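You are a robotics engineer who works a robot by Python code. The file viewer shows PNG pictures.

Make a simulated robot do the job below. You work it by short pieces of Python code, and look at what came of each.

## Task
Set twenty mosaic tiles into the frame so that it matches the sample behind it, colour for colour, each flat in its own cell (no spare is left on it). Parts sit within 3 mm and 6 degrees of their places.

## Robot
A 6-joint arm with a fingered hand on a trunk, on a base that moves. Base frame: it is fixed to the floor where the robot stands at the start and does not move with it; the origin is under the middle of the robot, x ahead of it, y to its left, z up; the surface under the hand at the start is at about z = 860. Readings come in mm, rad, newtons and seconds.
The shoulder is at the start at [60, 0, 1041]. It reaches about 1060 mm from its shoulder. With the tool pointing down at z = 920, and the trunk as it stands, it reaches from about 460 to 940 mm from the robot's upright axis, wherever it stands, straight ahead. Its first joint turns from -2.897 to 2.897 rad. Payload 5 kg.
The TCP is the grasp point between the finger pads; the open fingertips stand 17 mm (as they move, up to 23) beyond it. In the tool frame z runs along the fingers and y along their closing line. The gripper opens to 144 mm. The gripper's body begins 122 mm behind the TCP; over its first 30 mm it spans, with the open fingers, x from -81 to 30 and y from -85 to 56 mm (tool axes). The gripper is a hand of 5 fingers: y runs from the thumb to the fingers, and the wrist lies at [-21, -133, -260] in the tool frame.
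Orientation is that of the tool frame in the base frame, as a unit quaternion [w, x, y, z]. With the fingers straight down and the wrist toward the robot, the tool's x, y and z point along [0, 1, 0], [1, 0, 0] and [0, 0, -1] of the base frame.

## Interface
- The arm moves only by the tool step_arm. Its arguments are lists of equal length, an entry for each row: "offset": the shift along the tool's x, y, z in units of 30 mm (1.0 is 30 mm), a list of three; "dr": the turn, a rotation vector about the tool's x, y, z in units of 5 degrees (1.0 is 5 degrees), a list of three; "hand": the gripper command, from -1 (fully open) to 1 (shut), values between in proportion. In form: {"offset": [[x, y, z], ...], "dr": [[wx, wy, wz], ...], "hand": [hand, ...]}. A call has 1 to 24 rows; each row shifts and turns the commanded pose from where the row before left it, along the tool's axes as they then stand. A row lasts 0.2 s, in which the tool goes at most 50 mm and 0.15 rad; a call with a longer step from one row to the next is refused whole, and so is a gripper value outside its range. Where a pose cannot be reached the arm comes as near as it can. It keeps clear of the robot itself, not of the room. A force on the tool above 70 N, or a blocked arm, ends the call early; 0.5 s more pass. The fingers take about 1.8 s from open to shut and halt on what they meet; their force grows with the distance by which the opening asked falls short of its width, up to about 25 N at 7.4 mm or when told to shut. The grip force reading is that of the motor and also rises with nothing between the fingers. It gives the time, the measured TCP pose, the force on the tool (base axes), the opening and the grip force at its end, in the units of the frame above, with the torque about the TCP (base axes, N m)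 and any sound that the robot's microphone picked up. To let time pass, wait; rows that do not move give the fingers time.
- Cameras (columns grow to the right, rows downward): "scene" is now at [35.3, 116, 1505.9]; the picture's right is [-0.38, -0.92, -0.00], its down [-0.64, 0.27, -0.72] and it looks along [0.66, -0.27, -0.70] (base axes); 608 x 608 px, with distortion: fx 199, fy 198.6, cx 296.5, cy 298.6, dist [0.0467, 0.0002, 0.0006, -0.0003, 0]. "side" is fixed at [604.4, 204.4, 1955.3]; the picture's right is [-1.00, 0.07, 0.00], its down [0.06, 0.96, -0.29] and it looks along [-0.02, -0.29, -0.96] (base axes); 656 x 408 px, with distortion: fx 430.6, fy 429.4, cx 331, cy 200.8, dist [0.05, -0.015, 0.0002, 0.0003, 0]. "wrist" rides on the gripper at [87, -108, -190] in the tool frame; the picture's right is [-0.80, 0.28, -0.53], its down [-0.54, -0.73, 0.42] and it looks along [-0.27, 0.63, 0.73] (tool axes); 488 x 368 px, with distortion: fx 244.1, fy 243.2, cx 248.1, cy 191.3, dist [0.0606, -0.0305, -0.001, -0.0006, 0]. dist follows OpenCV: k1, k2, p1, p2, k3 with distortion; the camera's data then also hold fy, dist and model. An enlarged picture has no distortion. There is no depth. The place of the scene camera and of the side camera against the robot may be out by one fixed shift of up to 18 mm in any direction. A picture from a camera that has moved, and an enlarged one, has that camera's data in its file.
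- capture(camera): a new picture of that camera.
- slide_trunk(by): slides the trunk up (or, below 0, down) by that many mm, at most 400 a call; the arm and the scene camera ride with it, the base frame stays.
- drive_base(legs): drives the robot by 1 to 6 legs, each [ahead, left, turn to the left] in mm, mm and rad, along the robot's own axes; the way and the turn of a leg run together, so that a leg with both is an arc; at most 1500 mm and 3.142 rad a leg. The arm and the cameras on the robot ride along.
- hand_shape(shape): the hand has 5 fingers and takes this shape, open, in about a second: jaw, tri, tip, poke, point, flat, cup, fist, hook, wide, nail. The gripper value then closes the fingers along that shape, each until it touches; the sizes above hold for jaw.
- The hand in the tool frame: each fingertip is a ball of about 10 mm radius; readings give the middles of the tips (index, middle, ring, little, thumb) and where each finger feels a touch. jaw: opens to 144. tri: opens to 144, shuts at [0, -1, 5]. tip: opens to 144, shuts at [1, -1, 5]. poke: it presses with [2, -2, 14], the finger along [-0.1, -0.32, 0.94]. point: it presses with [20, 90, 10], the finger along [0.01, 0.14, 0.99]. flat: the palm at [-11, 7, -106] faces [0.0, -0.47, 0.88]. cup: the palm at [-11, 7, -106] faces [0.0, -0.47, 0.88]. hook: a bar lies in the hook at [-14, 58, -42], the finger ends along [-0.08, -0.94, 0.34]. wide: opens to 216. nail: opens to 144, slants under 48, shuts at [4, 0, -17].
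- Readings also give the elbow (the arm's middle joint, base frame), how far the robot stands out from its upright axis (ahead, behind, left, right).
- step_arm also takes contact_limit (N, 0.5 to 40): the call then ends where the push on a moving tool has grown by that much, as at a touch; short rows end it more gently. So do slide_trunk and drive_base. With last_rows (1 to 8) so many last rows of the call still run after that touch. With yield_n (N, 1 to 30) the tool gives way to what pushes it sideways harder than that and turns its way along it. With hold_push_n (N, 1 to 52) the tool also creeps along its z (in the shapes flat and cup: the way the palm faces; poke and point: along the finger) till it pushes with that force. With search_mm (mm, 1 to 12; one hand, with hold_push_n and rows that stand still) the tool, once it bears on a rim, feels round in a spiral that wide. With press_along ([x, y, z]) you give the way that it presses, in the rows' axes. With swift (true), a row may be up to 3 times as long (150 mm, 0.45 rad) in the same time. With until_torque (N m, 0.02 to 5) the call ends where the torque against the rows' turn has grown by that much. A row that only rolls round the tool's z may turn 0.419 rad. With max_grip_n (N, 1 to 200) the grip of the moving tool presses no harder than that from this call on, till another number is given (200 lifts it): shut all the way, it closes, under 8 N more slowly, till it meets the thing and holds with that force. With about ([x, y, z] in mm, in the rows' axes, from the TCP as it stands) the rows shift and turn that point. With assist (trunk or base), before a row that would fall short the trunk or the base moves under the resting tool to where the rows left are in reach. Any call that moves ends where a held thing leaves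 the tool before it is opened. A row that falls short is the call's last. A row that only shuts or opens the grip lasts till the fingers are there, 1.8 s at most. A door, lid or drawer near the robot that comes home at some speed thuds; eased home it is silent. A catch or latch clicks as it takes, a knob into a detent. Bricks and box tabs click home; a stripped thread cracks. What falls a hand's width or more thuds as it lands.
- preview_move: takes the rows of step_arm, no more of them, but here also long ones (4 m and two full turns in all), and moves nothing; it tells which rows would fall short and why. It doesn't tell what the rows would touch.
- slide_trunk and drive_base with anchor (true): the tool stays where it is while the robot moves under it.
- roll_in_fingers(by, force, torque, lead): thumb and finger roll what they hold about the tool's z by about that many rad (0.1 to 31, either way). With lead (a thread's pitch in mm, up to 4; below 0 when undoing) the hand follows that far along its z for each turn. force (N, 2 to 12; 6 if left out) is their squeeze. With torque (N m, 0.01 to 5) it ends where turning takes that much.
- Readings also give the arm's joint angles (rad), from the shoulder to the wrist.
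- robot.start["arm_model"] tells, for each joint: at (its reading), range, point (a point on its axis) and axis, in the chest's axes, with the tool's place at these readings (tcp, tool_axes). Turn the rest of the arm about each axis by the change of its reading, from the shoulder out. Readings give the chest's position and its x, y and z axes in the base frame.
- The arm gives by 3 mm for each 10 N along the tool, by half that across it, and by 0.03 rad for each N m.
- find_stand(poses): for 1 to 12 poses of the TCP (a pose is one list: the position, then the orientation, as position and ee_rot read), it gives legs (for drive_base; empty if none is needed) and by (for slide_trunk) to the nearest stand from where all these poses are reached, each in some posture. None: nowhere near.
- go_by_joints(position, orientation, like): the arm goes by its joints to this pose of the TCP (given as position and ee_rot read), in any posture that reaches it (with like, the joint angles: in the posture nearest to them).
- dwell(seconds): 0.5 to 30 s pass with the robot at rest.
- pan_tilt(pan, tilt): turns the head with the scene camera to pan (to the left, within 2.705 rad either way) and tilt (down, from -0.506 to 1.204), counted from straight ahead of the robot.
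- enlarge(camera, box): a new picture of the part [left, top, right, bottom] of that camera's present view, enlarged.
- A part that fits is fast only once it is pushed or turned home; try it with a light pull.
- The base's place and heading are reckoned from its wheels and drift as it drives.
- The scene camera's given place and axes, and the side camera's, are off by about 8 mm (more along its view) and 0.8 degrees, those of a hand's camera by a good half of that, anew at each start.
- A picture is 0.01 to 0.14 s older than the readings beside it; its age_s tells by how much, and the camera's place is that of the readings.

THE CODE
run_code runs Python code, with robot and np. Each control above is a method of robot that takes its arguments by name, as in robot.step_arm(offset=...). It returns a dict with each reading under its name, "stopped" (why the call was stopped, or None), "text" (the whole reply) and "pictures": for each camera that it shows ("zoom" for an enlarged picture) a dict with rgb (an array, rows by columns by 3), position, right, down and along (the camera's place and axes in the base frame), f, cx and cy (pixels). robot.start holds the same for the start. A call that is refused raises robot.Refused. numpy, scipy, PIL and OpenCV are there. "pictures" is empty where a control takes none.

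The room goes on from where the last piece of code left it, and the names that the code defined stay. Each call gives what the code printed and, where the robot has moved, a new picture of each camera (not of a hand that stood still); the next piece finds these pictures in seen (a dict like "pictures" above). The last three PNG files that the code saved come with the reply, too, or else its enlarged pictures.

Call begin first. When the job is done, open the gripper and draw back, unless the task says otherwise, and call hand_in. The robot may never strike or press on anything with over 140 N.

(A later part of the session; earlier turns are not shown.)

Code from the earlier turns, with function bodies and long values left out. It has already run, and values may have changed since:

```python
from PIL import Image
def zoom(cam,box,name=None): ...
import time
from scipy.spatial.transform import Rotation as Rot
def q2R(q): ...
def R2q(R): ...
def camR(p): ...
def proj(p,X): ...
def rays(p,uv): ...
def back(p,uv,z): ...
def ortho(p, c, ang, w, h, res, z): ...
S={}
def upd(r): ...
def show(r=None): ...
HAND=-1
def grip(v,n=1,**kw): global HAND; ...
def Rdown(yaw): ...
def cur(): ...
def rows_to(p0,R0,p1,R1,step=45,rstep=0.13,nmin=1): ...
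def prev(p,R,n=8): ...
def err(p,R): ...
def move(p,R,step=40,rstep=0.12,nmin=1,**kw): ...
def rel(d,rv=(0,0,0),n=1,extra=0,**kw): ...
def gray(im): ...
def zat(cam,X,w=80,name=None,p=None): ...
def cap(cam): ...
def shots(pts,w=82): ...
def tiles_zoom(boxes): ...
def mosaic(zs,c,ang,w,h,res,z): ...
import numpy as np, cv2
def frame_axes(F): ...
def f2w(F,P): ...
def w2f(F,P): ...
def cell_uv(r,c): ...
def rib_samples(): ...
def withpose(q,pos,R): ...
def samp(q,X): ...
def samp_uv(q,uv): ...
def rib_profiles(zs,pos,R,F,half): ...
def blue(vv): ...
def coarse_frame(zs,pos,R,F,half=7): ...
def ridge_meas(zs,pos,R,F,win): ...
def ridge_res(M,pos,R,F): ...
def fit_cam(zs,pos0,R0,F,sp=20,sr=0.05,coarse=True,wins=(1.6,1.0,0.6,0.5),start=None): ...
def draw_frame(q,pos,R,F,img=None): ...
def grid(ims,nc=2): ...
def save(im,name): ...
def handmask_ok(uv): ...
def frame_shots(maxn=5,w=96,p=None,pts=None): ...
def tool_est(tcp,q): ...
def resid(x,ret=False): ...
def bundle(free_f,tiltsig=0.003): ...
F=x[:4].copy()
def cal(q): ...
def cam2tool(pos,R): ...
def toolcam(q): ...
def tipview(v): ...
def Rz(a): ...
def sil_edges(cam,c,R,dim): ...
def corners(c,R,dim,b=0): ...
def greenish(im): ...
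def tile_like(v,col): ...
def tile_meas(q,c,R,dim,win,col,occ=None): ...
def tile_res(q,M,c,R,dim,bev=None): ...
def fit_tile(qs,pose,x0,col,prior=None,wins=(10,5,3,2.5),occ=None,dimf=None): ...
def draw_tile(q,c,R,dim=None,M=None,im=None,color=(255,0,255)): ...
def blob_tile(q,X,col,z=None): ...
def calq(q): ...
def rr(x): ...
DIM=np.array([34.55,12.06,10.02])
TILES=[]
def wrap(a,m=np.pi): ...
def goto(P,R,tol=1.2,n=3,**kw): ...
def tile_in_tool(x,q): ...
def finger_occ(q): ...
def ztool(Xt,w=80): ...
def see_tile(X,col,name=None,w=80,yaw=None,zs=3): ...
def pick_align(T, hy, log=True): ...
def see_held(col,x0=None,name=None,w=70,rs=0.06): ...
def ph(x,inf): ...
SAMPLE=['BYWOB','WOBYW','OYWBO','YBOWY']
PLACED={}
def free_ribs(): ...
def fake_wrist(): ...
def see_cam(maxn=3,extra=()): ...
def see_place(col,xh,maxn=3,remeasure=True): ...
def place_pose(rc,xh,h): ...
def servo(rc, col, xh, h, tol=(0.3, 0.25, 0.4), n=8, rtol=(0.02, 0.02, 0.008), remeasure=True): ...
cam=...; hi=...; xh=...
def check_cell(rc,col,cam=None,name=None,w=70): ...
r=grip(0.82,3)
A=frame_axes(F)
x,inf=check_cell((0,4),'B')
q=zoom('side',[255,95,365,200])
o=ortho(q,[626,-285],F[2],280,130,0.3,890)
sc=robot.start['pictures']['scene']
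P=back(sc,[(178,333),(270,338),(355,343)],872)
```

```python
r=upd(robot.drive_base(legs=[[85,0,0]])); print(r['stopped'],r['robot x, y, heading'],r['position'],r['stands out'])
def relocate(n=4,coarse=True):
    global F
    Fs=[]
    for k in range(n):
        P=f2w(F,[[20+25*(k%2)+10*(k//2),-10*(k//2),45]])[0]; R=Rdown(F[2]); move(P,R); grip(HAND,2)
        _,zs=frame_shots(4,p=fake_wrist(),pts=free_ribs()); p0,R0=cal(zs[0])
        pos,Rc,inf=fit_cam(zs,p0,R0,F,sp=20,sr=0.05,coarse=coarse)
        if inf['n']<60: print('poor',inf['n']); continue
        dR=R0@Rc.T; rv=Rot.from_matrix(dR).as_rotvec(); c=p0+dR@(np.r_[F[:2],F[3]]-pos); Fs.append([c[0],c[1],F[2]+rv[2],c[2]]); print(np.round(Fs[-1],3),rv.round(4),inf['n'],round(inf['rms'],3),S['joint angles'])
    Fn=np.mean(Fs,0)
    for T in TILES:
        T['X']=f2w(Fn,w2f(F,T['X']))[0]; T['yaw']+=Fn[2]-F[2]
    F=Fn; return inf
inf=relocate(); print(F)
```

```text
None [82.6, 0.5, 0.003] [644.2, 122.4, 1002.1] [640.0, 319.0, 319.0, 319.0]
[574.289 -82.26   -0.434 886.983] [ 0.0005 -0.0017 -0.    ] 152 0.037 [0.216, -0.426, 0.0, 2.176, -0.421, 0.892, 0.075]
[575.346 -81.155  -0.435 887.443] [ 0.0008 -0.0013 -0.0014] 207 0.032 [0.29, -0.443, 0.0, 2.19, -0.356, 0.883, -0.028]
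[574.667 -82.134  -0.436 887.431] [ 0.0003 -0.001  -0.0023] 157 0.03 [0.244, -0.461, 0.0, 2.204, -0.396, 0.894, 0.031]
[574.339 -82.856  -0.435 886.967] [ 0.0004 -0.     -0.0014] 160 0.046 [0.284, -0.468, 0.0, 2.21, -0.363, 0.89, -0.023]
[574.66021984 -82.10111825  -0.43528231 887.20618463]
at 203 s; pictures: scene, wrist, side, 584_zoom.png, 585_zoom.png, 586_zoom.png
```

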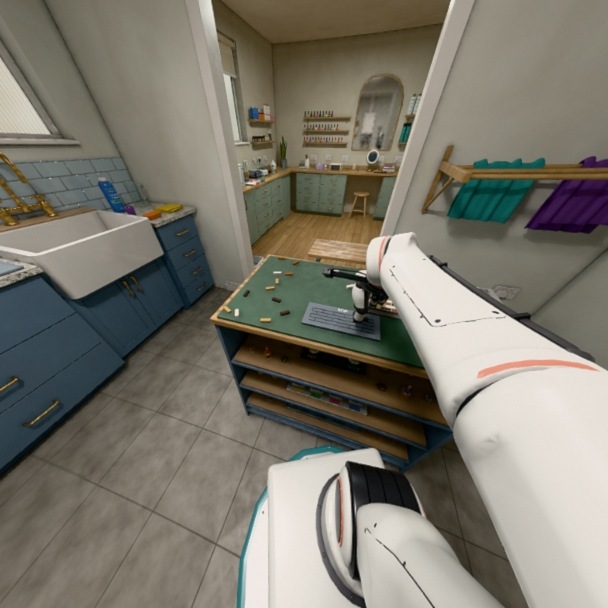

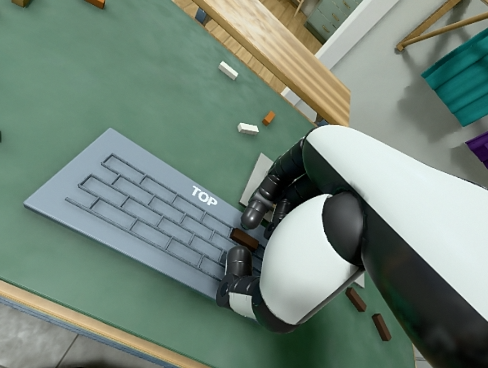

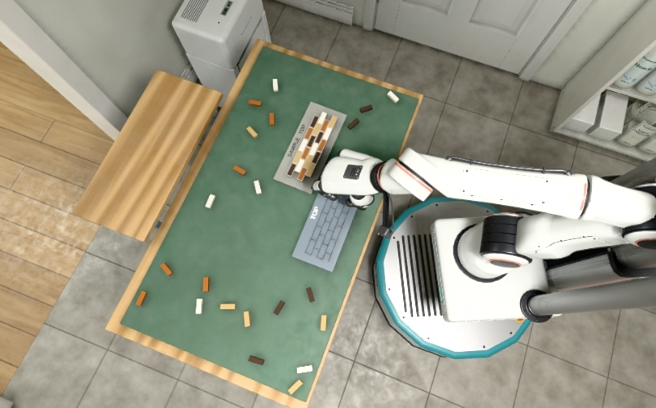

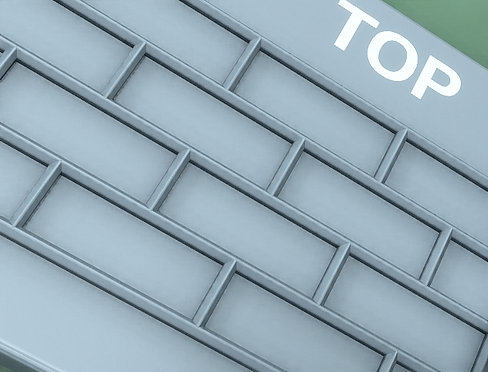

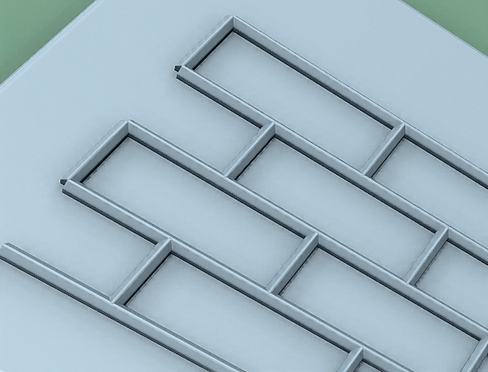

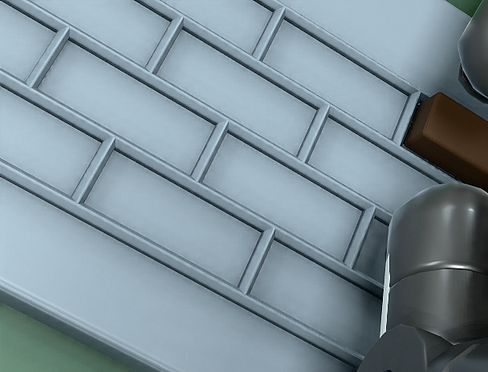

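```python
lib5=r'''
GP=np.array([0.3,-0.7,-3.3]); ZS=925.
def hand_yaw(T):
    b=np.array(S['robot x, y, heading'][:2]); az=np.arctan2(*(T['X'][:2]-b)[::-1]); return az+wrap(T['yaw']-np.pi/2-az+0.12)-0.12
def travel(P,R,z=None,step=30):
    z=z or ZS; p0,R0=cur()
    if p0[2]<z-4: move(np.r_[p0[:2],z],R0,step=15)
    r=move(np.r_[P[:2],z],R,step=step,rstep=0.1); assert not r['stopped']
    assert np.abs(err(np.r_[P[:2],z],R)[0]).max()<8, err(np.r_[P[:2],z],R)
def reach(T,hy=None):
    hy=hand_yaw(T) if hy is None else hy; R=Rdown(hy)
    return [ 'every row' in prev(T['X']-R@(GP+o),R,12)['text'] for o in ([0,0,0],[32,0,17],[0,0,55])]
def pick(i,hy=None,gn=7):
    T=TILES[i]; hy=hand_yaw(T) if hy is None else hy; R=Rdown(hy); assert all(reach(T,hy)),'reach'
    if abs(HAND-0.72)>0.01: grip(0.72,1)
    travel(T['X']-R@(GP+[32,0,17]),R,step=40)
    c,inf=pick_align(T,hy); ims=[inf['im']]
    r=grip(1.0,3,max_grip_n=gn); x,hi=see_held(T['col'],np.r_[c,0,0,0],rs=0.04); ph(x,hi)
    r=rel([0,0,8],n=3,extra=2); x,hi=see_held(T['col'],x,rs=0.04); ph(x,hi); print('  touch',r.get('touch')); ims.append(hi['im'])
    assert r.get('touch') and r['touch'][0] and r['touch'][4] and hi['n']>20 and abs(x[2]-GP[2])<2,'grip'
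    T['used']=True
    return x,ims
def carry(rc,col,xh):
    P,R=place_pose(rc,xh,13); travel(P,R); goto(P,R,step=12); grip(HAND,1)
    return servo(rc,col,xh,10,tol=(0.7,0.7,1.2),rtol=(0.03,0.03,0.012))
def release(rc,col):
    r=grip(0.82,3); print('  open',r['finger_gap'],r.get('touch'),r['mean force'])
    rel([0,0,12],n=3); PLACED[rc]=col
    move(cur()[0]+frame_axes(F)@[30,0,2],Rdown(F[2])); grip(0.72,2)
    x,inf=check_cell(rc,col); return x,inf
'''
exec(lib5)
move(np.r_[cur()[0][:2]+[100,0],ZS],Rdown(-0.2))
for i,T in enumerate(TILES):
    if not T.get('used'): print(i,T['col'],round(hand_yaw(T),2),reach(T))
xh,ims=pick(11)
ok,xh,hi,inf,cam,d=carry((0,3),'O',xh)
save(grid(ims+[draw_frame(hi['q'],*cam,F,hi['im']),hi['q']['rgb']]),'a.png')
```

```text
0 W 0.01 [True, True, True]
1 W -2.46 [True, True, True]
2 W 0.17 [True, True, True]
3 W -0.37 [True, True, True]
4 W -0.05 [True, True, True]
5 W 1.6 [True, True, True]
6 O -1.82 [True, True, True]
7 O -0.02 [True, True, True]
8 O 1.02 [True, False, False]
9 O 0.67 [False, False, False]
10 O -0.4 [False, False, False]
11 O -0.01 [True, True, True]
12 Y 0.69 [True, False, True]
13 Y 1.53 [True, False, False]
14 Y 0.09 [True, True, True]
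15 Y -0.12 [True, True, True]
16 Y -0.9 [True, True, True]
17 B -1.2 [True, True, True]
18 B -0.85 [True, True, True]
20 B 0.25 [True, True, True]
21 B -0.62 [True, True, True]
22 B 1.25 [True, True, True]
  seen [892.65  61.14 877.67   1.56] [34.29 -1.29 12.22] -0.6 71 0.027
  off [-0.56  0.35  4.  ] 0.5 55 0.011 [0.14 0.1  0.24] [1.0, 0.0, 0.3]
  off [ 1.05 -0.01 -0.58] 0.5 58 0.013 [0.13 0.1  0.22] [0.5, 0.2, 0.2]
  off [-0.3   0.09  0.44] 0.6 56 0.014 [0.13 0.1  0.22] [-0.1, -0.5, 0.7]
  off [-0.26  0.11  0.29] 0.5 56 0.014 [0.13 0.1  0.22] [-0.4, 0.1, -1.2]
  held [ 0.13 -0.51 -3.67] [-0.2 -1.  -1.9] 50 50 0.014 sd [0.18 0.26 0.46] [1.1 0.8 0.4] gap 5.9 6.7
  held [ 0.23 -0.66 -3.88] [-0.2 -0.6 -1.9] 52 52 0.018 sd [0.19 0.26 0.46] [1.1 0.7 0.4] gap 5.9 7.0
  touch [[-1.6, 5.5, -6.7], None, None, None, [-2.3, -6.1, -7.0]]
  need [ 1.33 -1.42 -2.04] [-0.8  0.7  6.5] ribs 103 36 0.031 [ 0.7  0.  -0.7] held [ 0.67 -0.19 -3.46] [-0.9 -0.9  4.4] 43 [-0.36, -0.16, -0.21]
  need [ 0.14 -0.16  0.55] [-0.5  0.9  0.1] ribs 119 42 0.033 [ 0.1 -0.   1. ] held [ 0.6  -0.09 -3.25] [-0.7 -1.3  4.7] 43 [0.08, 0.47, -0.17]
at 223 s; pictures: scene, wrist, side, a.png
```

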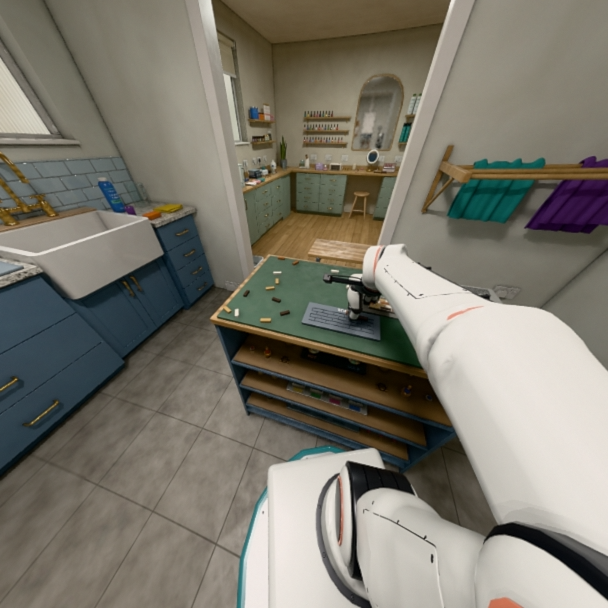

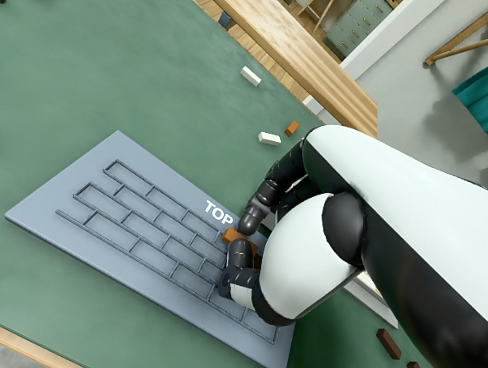

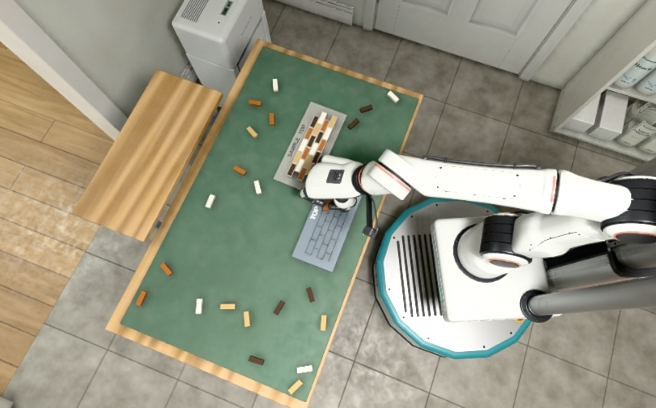

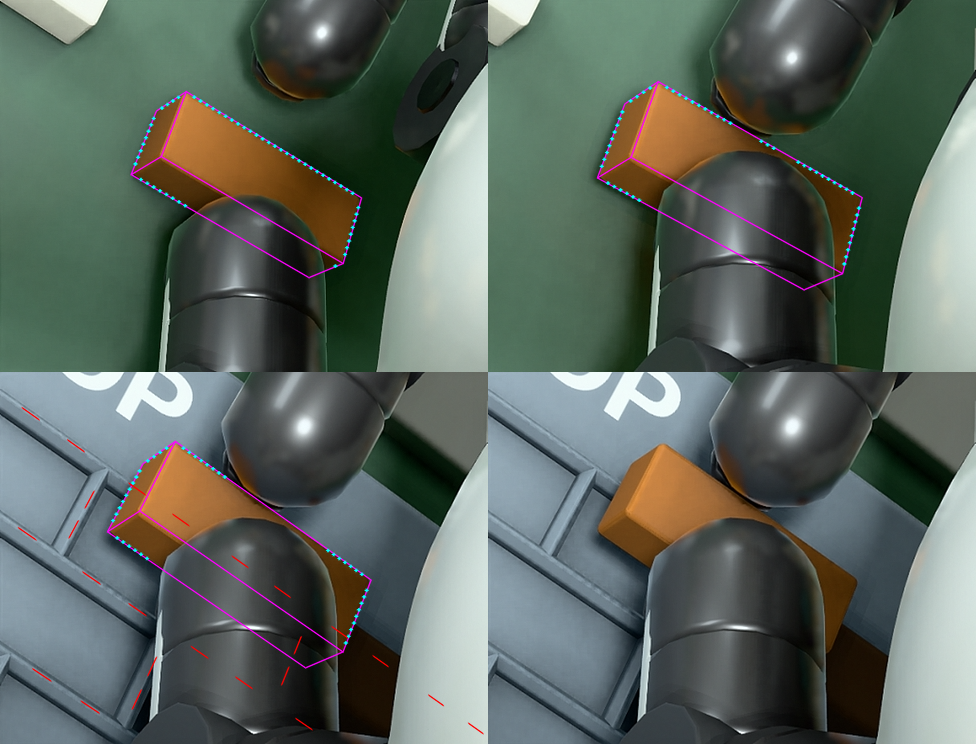

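```python
ok,xh,hi,inf,cam,d=servo((0,3),'O',xh,0.2,tol=(0.35,0.3,0.5)); print(S.get('touch'),S['finger_gap'],S['fingertips'][0],S['fingertips'][4])
im=draw_frame(hi['q'],*cam,F,hi['im'])
if ok:
    x,ci=release((0,3),'O'); save(grid([im,ci['im'],ci['q']['rgb']],3),'a.png')
```

```text
need [ 0.14 -0.17 -9.24] [-0.4  0.9  0.1] ribs 119 42 0.033 [ 0.1 -0.   1. ] held [ 0.6  -0.09 -3.24] [-0.7 -1.3  4.7] 43 [0.08, 0.47, -0.17]
  need [-1.25  0.12 -0.96] [-0.9 -0.3  0.1] ribs 120 41 0.054 [0.2 0.7 0.5] held [ 0.63 -0.15 -3.37] [-0.9 -1.3  4.6] 43 [0.03, 0.23, -0.25]
  need [ 0.81 -0.2   0.15] [-1.  -0.4 -0.8] ribs 115 39 0.06 [ 1.1 -0.  -0.8] held [ 0.59 -0.22 -3.45] [-1.9 -1.5  3.7] 43 [-0.27, 0.26, -0.24]
  need [-0.06 -0.27  0.59] [-0.5 -0.1 -0.1] ribs 112 39 0.058 [ 1.  -0.  -0.4] held [ 0.49 -0.17 -3.28] [-2.4 -1.4  3.5] 44 [-0.33, 0.37, 0.25]
  need [-0.61 -0.57  0.06] [-3.6  2.4 -5.6] ribs 117 40 0.058 [ 0.7 -0.5 -0.1] held [-0.38 -0.06 -2.88] [-5.4 -4.1 -2.1] 63 [-0.09, 0.31, 0.69]
  need [-0.49 -0.13  0.78] [-0.6  0.4 -1.8] ribs 111 38 0.047 [ 0.9  0.5 -0.1] held [-0.64 -0.07 -2.9 ] [-6.  -4.8 -3.9] 52 [0.15, 0.69, 0.19]
  need [ 0.44 -0.18 -0.65] [ 4.3 -0.9  3.4] ribs 106 36 0.05 [ 0.1  0.4 -0.3] held [-0.05 -0.24 -3.46] [-1.2 -3.4 -0.2] 55 [-0.45, -0.47, -0.03]
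  need [ 0.09  0.13 -0.23] [1.4 0.1 1.5] ribs 110 37 0.043 [-0.3  0.5 -0.4] held [ 0.   -0.16 -3.39] [ 0.3 -3.5  1.1] 47 [-0.17, 0.14, 0.17]
[[-0.7, 5.8, -6.3], None, None, None, [-1.8, -4.7, -6.6]] 5.6 [4.6, 13.3, -16.0] [4.1, -14.5, -18.0]
at 230 s; pictures: scene, wrist, side, 729_zoom.png, 730_zoom.png, 731_zoom.png
```

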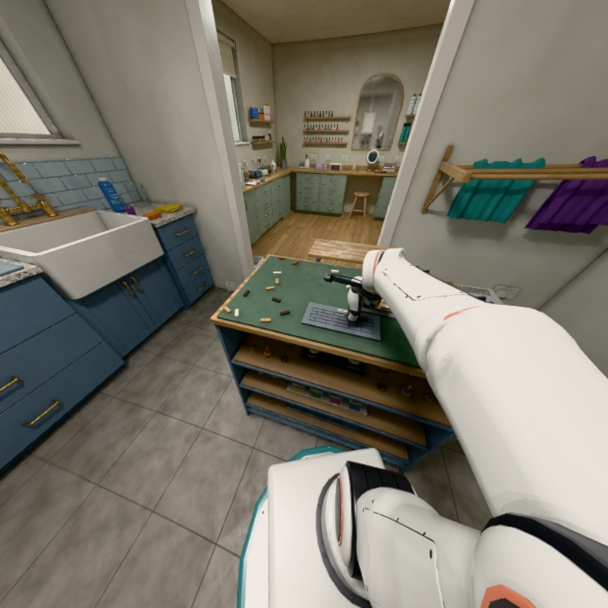

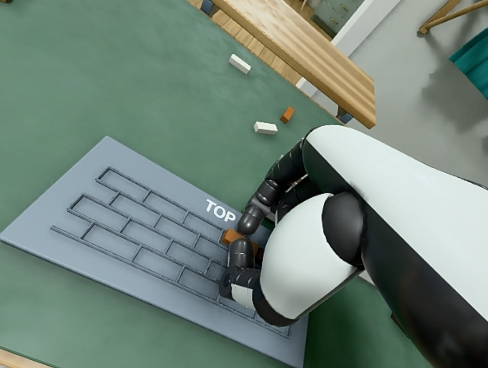

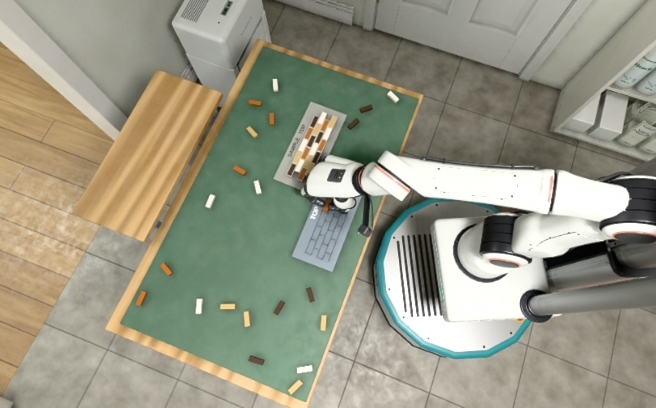

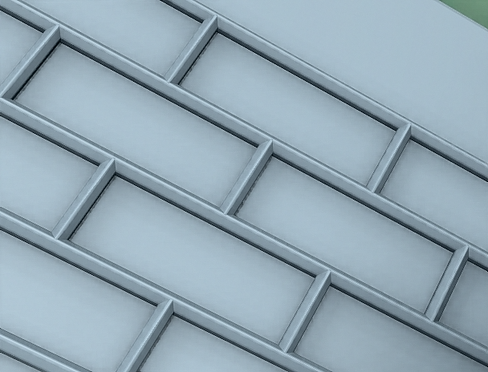

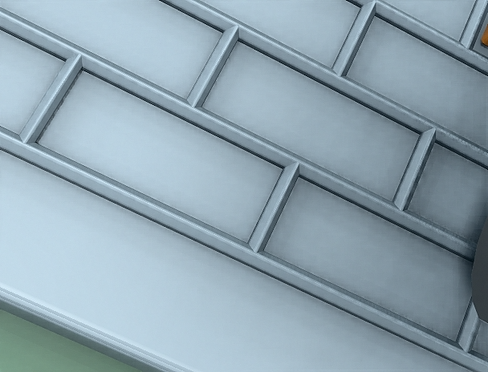

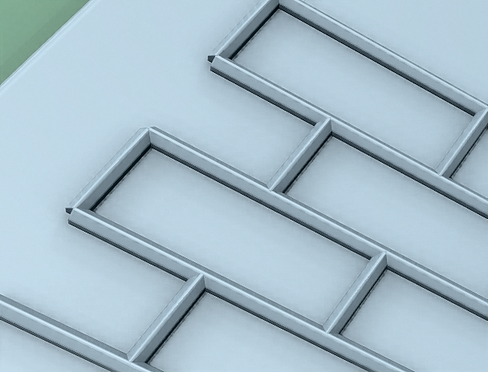

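```python
x,ci=release((0,3),'O'); save(grid([im,hi['q']['rgb'],ci['im'],ci['q']['rgb']],2),'a.png')
```

```text
open 12.8 None [-0.15, 0.05, -0.22]
  cell (0, 3) O off [-0.32 -0.21  0.74] [-0.6  0.4  0.7] 90 90 0.035
at 234 s; pictures: scene, wrist, side, a.png
```

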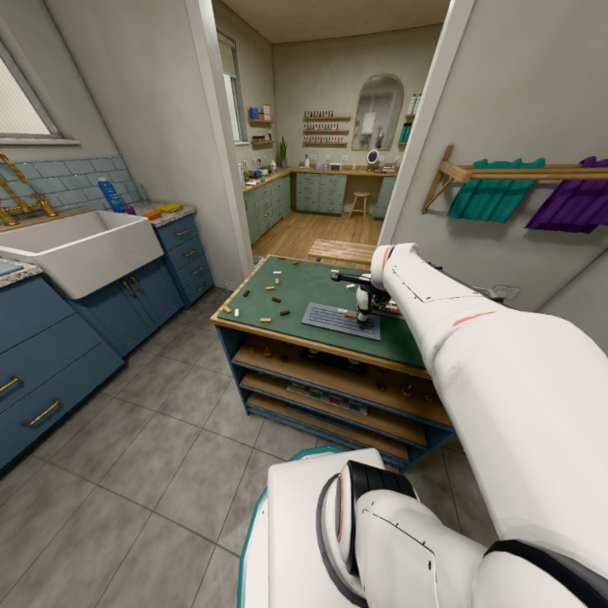

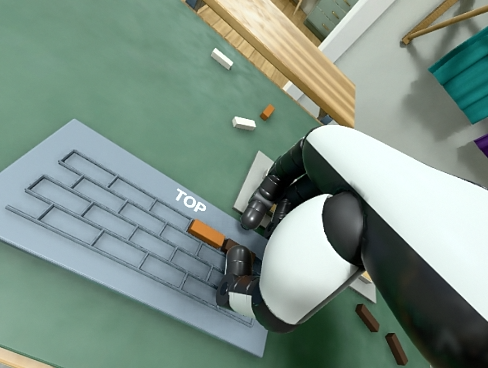

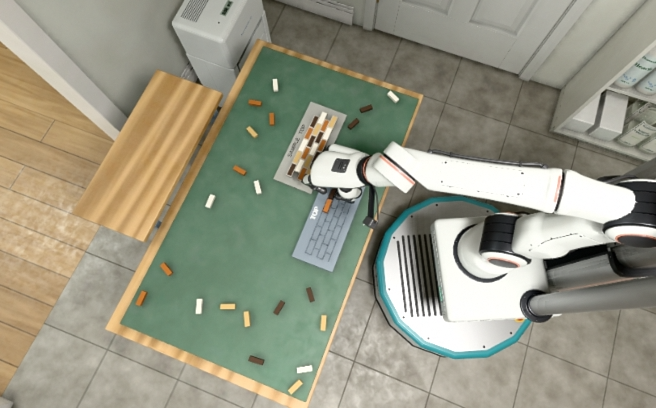

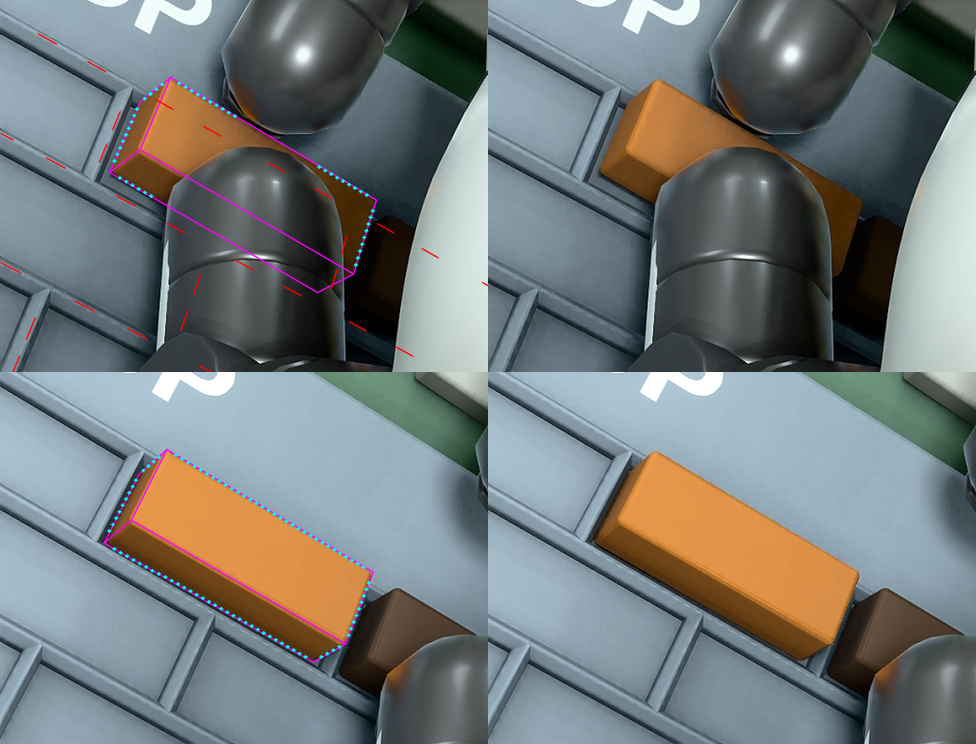

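```python
def view_for(uv,yaw,back_=38,z=28):
    R=Rdown(yaw); P=f2w(F,[[uv[0],uv[1],z]])[0]-R@[back_,5,0]; move(P,R); grip(HAND,2)
    pos,Rc,inf=see_cam(4); print('  cam',inf['n'],inf['nu'],round(inf['rms'],3),inf['d'].round(1)); return pos,Rc
def shot_cell(rc,cam,w=70):
    pt,Rt=cam2tool(*cam); q=withpose(ztool(Rt.T@(f2w(F,np.r_[cell_uv(*rc),2.2])[0]-pt),w),*cam); q['tips']=S['fingertips']; return q
def multi_fit(qs,rc,col):
    A=frame_axes(F); c0=np.r_[cell_uv(*rc),-2.8+DIM[2]/2]
    pose=lambda x:(f2w(F,c0+x[:3])[0],A@Rot.from_rotvec(x[3:6]).as_matrix())
    x,inf=fit_tile(qs,pose,np.zeros(7),col,prior=lambda x:np.r_[x[:3]/1.5,x[3:6]/0.06,x[6]/0.2],occ=finger_occ,wins=(8,5,3,2.5),dimf=lambda x:DIM+2*x[6])
    print('  cell',rc,col,'off',x[:3].round(2),np.degrees(x[3:6]).round(1),'bias',x[6].round(3),inf['n'],inf['tot'],round(inf['rms'],3),inf['sd'][:3].round(2))
    return x,[draw_tile(q,*pose(x),None,M) for q,M in zip(qs,inf['Ms'])]
Q={(0,3):[],(0,4):[]}
for yaw in (-0.43,0.45,-1.3):
    cam=view_for(cell_uv(0,3.6),yaw,50)
    for rc in Q: Q[rc].append(shot_cell(rc,cam))
ims=[]
for rc in Q: ims+=multi_fit(Q[rc],rc,PLACED[rc])[1]
save(grid(ims,3),'a.png')
```

```text
cam 150 51 0.051 [ 0.1  0.6 -0. ]
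  cam 167 40 0.059 [ 0.1 -0.3 -0.3]
  cam 108 33 0.081 [ 0.3  0.7 -0.3]
  cell (0, 3) O off [-0.1   0.14  0.15] [-0.  -0.8 -0. ] bias 0.012 264 264 0.048 [0.02 0.02 0.04]
  cell (0, 4) B off [0.1  0.15 0.56] [ 0.1 -0.4 -0.1] bias -0.013 254 255 0.077 [0.02 0.02 0.04]
at 242 s; pictures: scene, wrist, side, a.png
```

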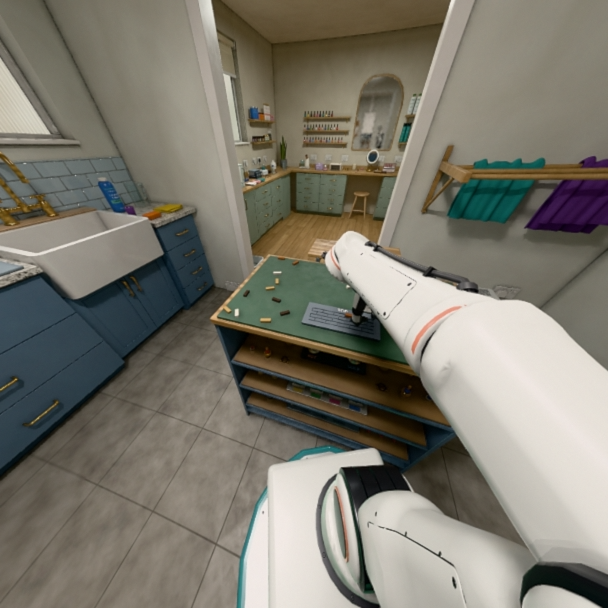

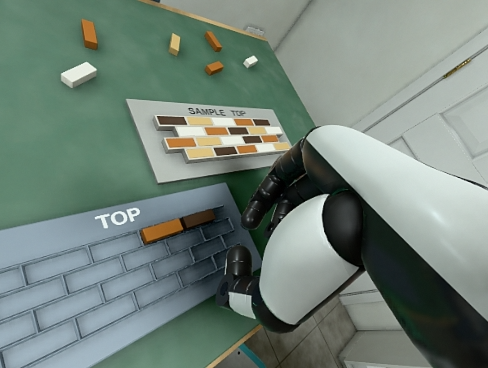

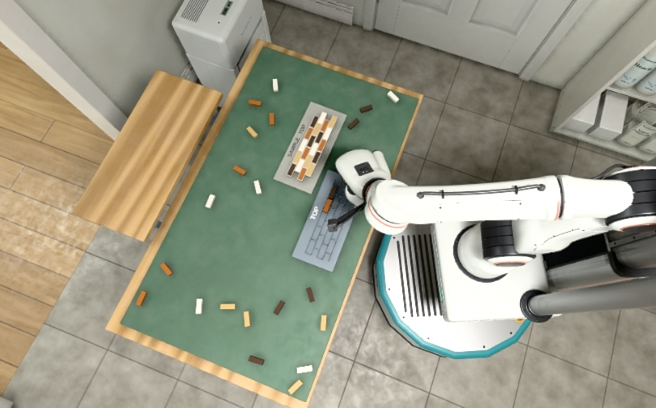

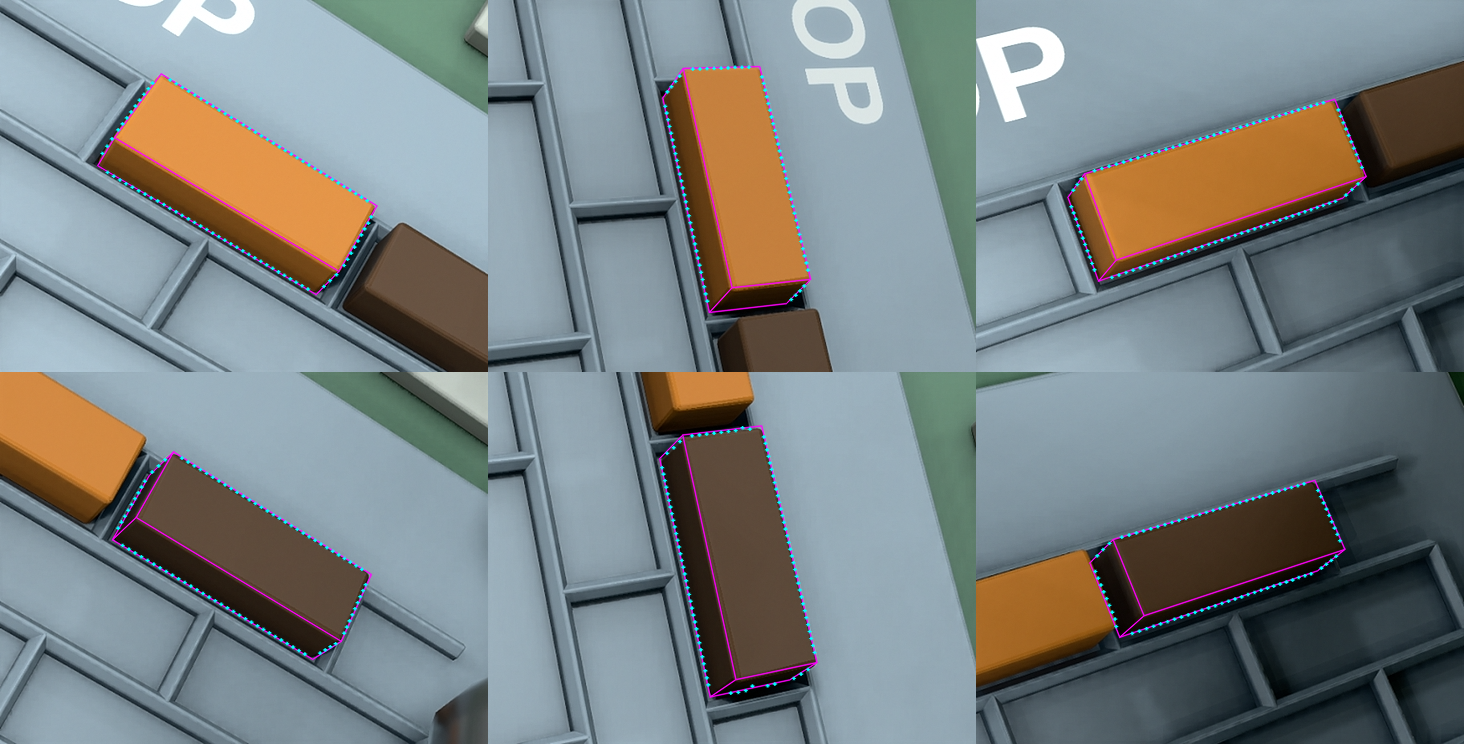

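```python
def place(rc,xh,ims=()):
    col=SAMPLE[rc[0]][rc[1]]
    P,R=place_pose(rc,xh,13); travel(P,R); goto(P,R,step=12); grip(HAND,1)
    assert S.get('touch') and S['touch'][0] and S['touch'][4],'lost'
    ok,xh,hi,inf,cam,d=servo(rc,col,xh,10,tol=(0.8,0.7,1.5),rtol=(0.045,0.045,0.02)); assert ok
    return finish(rc,xh,ims)
def finish(rc,xh,ims=()):
    global LAST
    col=SAMPLE[rc[0]][rc[1]]; LAST=xh
    ok,xh,hi,inf,cam,d=servo(rc,col,xh,1.0,tol=(0.55,0.42,0.6),rtol=(0.045,0.04,0.016),n=10); LAST=xh
    im=draw_frame(hi['q'],*cam,F,hi['im']); save(im,'held.png'); assert ok and hi['n']>25,'not aligned'
    x,ci=release(rc,col); out=grid(list(ims)[-1:]+[im,ci['im'],ci['q']['rgb']],2); save(out,'held.png'); return x
def do(i,rc,hy=None,gn=5):
    global LAST
    assert TILES[i]['col']==SAMPLE[rc[0]][rc[1]] and not TILES[i].get('used') and rc not in PLACED
    xh,ims=pick(i,hy,gn); LAST=xh; return place(rc,xh,ims)
t=time.time(); x=do(4,(0,2)); print(time.time()-t)
```

```text
seen [907.47 111.39 877.61   1.52] [33.79 -2.81 12.01] -0.3 72 0.017
  off [0.63 0.85 2.84] -0.3 52 0.01 [0.14 0.11 0.24] [0.8, 0.1, -0.7]
  off [ 0.28 -0.36  1.17] -0.2 51 0.009 [0.14 0.11 0.24] [0.4, 0.6, -0.1]
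  off [ 0.56 -0.06  0.24] -0.2 48 0.01 [0.15 0.11 0.25] [-0.1, -0.4, 0.2]
  held [ 0.44 -0.61 -3.42] [ 2.4 -0.2 -2. ] 38 38 0.013 sd [0.18 0.26 0.46] [1.1 0.7 0.4] gap 5.5 5.2
  held [ 0.41 -0.8  -3.57] [ 2.9 -1.6 -2.2] 38 38 0.018 sd [0.17 0.25 0.43] [1.1 0.7 0.5] gap 5.5 4.9
  touch [[-2.0, 6.1, -7.1], None, None, None, [-3.8, -6.2, -7.1]]
  need [ 0.18  0.21 -3.27] [-2.3  2.6  1.5] ribs 116 37 0.031 [ 1.4 -0.1  0.9] held [ 0.35 -0.36 -3.6 ] [ 0.1 -3.8 -0.8] 27 [0.21, 0.22, 0.08]
  need [ 0.5   0.36 -0.39] [-0.7 -0.2  2.1] ribs 125 43 0.036 [ 0.2 -0.1  0.8] held [ 0.57 -0.29 -3.56] [-0.6 -3.8  1.3] 33 [-0.03, 0.15, -0.2]
  need [ 0.06 -1.2   0.53] [-0.2 -0.3 -0.1] ribs 120 41 0.039 [0.3 0.7 0.6] held [ 0.41  0.01 -3.05] [-0.1 -3.7  1.2] 46 [-0.09, 0.08, 0.06]
  need [-0.2   0.61  0.9 ] [-0.1 -0.2 -0. ] ribs 120 39 0.041 [0.3 0.9 0.3] held [ 0.4   0.02 -3.04] [ 0.  -3.8  1.2] 46 [-0.01, 0.02, 0.31]
  need [-0.13  0.77 -8.36] [-0.5 -0.   0.1] ribs 117 38 0.034 [0.2 0.9 0.3] held [ 0.49 -0.15 -3.33] [-0.4 -3.9  1.3] 37 [-0.01, 0.02, 0.31]
  need [-0.65 -0.65  0.78] [-0.4 -0.2  0. ] ribs 115 38 0.055 [ 1.7 -0.   0.9] held [ 0.36  0.07 -2.97] [-0.3 -3.8  1.2] 46 [-0.07, 0.04, -0.03]
  need [ 0.7  -0.51 -0.02] [-0.3 -0.2  0. ] ribs 109 37 0.052 [-0.3 -0.2  0.5] held [ 0.4   0.02 -3.04] [-0.3 -3.8  1.2] 40 [-0.05, 0.07, -0.09]
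  need [-0.26  0.05  0.4 ] [-0.3 -0.2  0. ] ribs 119 40 0.05 [ 0.3 -0.3  0.1] held [ 0.36  0.06 -2.97] [-0.3 -3.8  1.2] 47 [-0.5, -0.21, -0.07]
  open 12.5 None [-0.04, 0.02, 0.0]
  cell (0, 2) W off [ 0.18  0.59 -0.68] [-2.1 -0.7 -0.3] 90 90 0.045
50.826406478881836
at 271 s; pictures: scene, wrist, side, held.png
```

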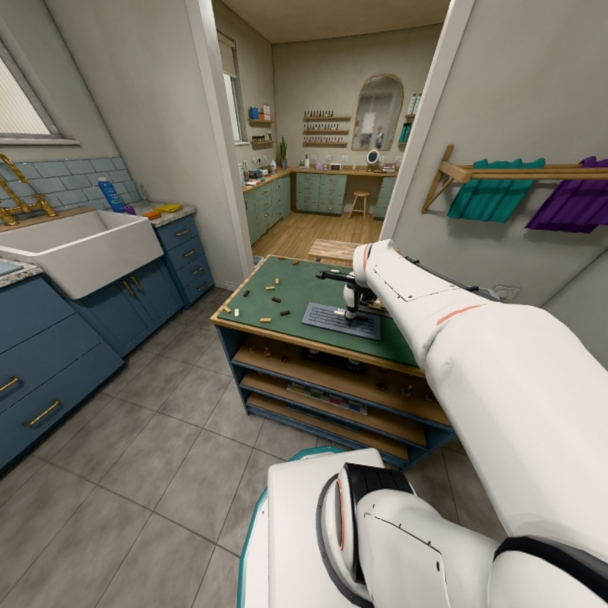

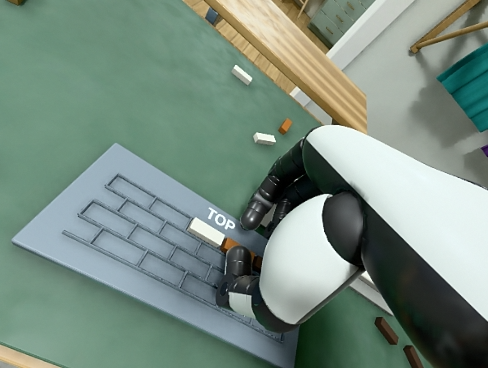

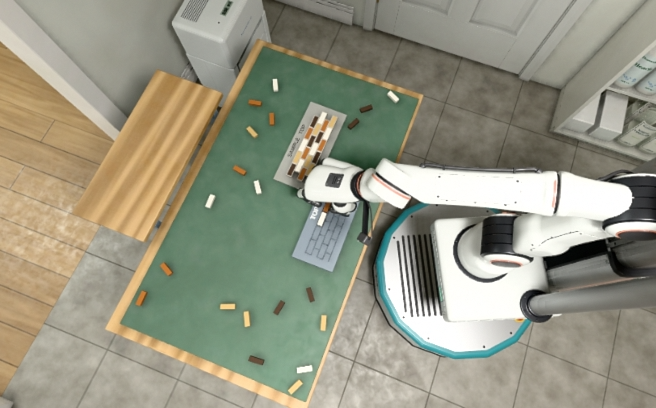

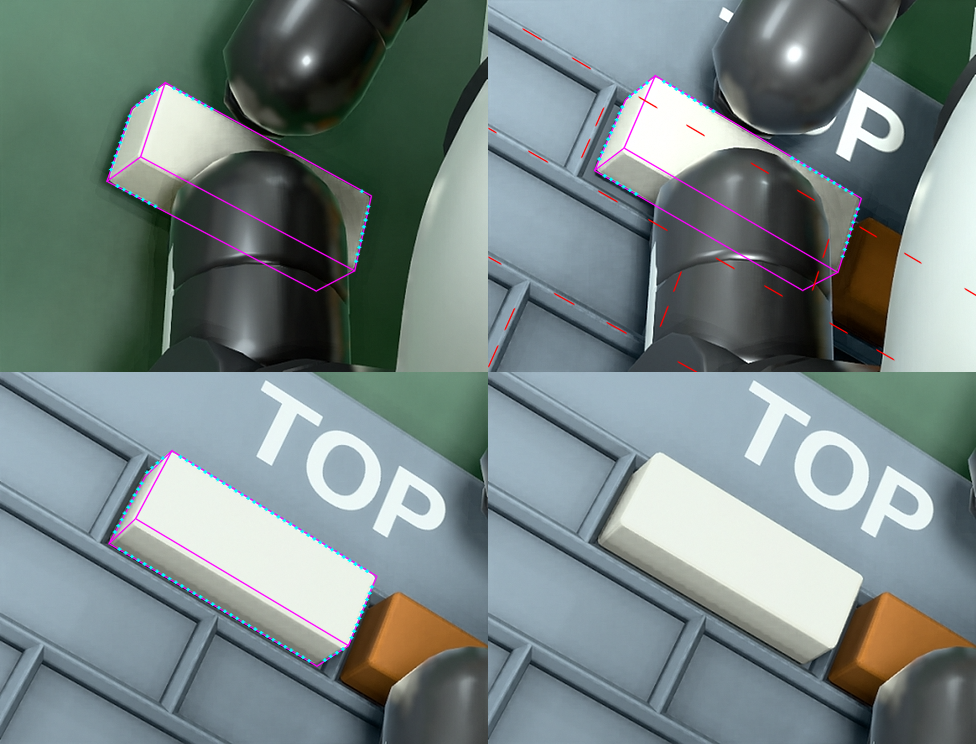

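```python
def tile_like(v,col):
    r,g,b=v[...,0],v[...,1],v[...,2]; m=(r+g+b)/3
    if col=='W': return (m>62)&((g-r)/(g+r+1)<0.06)&((b-r)/(b+r+1)<0.04)
    if col=='B': return (r>g-1)&(r-b>3)&(m<130)
    return (r>g+2)&(r-b>25)
x=do(15,(0,1)); a=np.array(Image.open('held.png')); save(a,'a.png')
assert np.abs(x[:3]).max()<1.2 and np.abs(x[3:]).max()<0.05
x=do(20,(0,0))
```

```text
seen [610.26 170.7  876.95   1.43] [31.26 -2.58 13.4 ] -1.4 70 0.032
  off [0.32 0.12 3.96] 0.2 55 0.013 [0.12 0.12 0.24] [0.3, -1.1, -1.2]
  off [-0.19 -0.55 -0.39] 0.2 58 0.017 [0.11 0.11 0.22] [0.1, -0.4, -0.4]
  off [ 0.07  0.23 -0.02] 0.2 57 0.016 [0.11 0.11 0.22] [-0.1, -0.9, -0.6]
  held [ 0.02 -1.57 -3.7 ] [-2.4 -1.  -3.9] 53 53 0.02 sd [0.21 0.29 0.52] [1.  0.9 0.4] gap 4.8 5.0
  held [ 0.32 -1.77 -4.17] [-2.7 -0.3 -3.3] 53 53 0.019 sd [0.21 0.28 0.51] [0.9 0.8 0.4] gap 4.7 4.5
  touch [[-0.2, 4.2, -7.7], None, None, None, [-2.8, -7.6, -6.5]]
  need [-0.53 -2.17 -2.84] [-0.1  0.8  7.1] ribs 67 24 0.043 [0.2 0.1 0. ] held [ 0.68 -0.72 -3.62] [-2.8 -0.8  3.9] 40 [0.16, -0.15, -0.38]
  need [ 0.7  -0.32  0.25] [0.1 1.4 0.3] ribs 68 22 0.037 [-0.2  0.7 -0.1] held [ 0.61 -0.63 -3.45] [-2.7 -1.2  4. ] 40 [0.14, 0.21, -0.53]
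  need [ 0.69 -0.33 -8.73] [0.2 1.4 0.4] ribs 68 22 0.037 [-0.2  0.7 -0.1] held [ 0.6  -0.61 -3.43] [-2.6 -1.3  4. ] 40 [0.14, 0.21, -0.53]
  need [-0.29  0.75  0.14] [-0.1  0.5 -3.9] ribs 63 23 0.047 [0.8 0.9 0.6] held [ 0.13 -0.79 -3.43] [-2.8 -2.  -0.2] 45 [0.23, 0.24, -0.37]
  need [-0.93 -0.06 -0.02] [-0.4  0.7 -3.5] ribs 61 22 0.045 [0.8 0.2 0.2] held [-0.18 -0.97 -3.5 ] [-3.  -2.1 -3.4] 48 [0.35, 0.09, -0.11]
  need [ 0.36 -0.3  -0.2 ] [-0.3  0.7 -0.1] ribs 58 20 0.042 [ 0.1  0.2 -0.3] held [-0.15 -1.03 -3.58] [-3.  -2.  -3.5] 49 [-0.26, 0.24, -0.01]
  open 13.1 None [-0.03, 0.01, -0.03]
  cell (0, 1) Y off [ 0.04 -0.34  0.27] [ 0.2 -0.4 -0.2] 90 90 0.049
  seen [639.21 102.06 877.67   1.83] [31.98 -2.26 11.58] 0.6 71 0.013
  off [ 1.25 -0.16  3.96] 0.1 54 0.009 [0.17 0.06 0.25] [-0.4, 0.3, -0.2]
  off [-0.46 -0.05 -0.03] 0.2 55 0.017 [0.16 0.06 0.23] [-0.6, -1.3, 0.5]
  held [ 0.09 -1.41 -3.76] [ 1.3 -1.   0.2] 52 52 0.034 sd [0.17 0.24 0.42] [1.2 0.7 0.4] gap 3.9 4.5
  held [ 0.1  -1.04 -3.68] [-0.6 -0.9 -0.4] 53 53 0.024 sd [0.18 0.25 0.45] [1.1 0.8 0.4] gap 4.6 4.9
  touch [[-1.5, 5.7, -7.1], None, None, None, [-1.3, -6.8, -6.8]]
  need [-0.16  0.86 -1.67] [-1.1  0.2 -0.1] ribs 16 7 0.011 [-0.1 -0.4  0.1] held [ 0.16 -1.12 -3.73] [-1.7 -1.2 -0.7] 53 [0.09, -0.04, -0.22]
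Traceback (most recent call last):
  File "code43", line 8, in <module>
    x=do(20,(0,0))
  File "code42", line 16, in do
    xh,ims=pick(i,hy,gn); LAST=xh; return place(rc,xh,ims)
                                          ~~~~~^^^^^^^^^^^
  File "code42", line 5, in place
    ok,xh,hi,inf,cam,d=servo(rc,col,xh,10,tol=(0.8,0.7,1.5),rtol=(0.045,0.045,0.02)); assert ok
                       ~~~~~^^^^^^^^^^^^^^^^^^^^^^^^^^^^^^^^^^^^^^^^^^^^^^^^^^^^^^^^
AssertionError
at 310 s; pictures: scene, wrist, side, held.png, a.png
```

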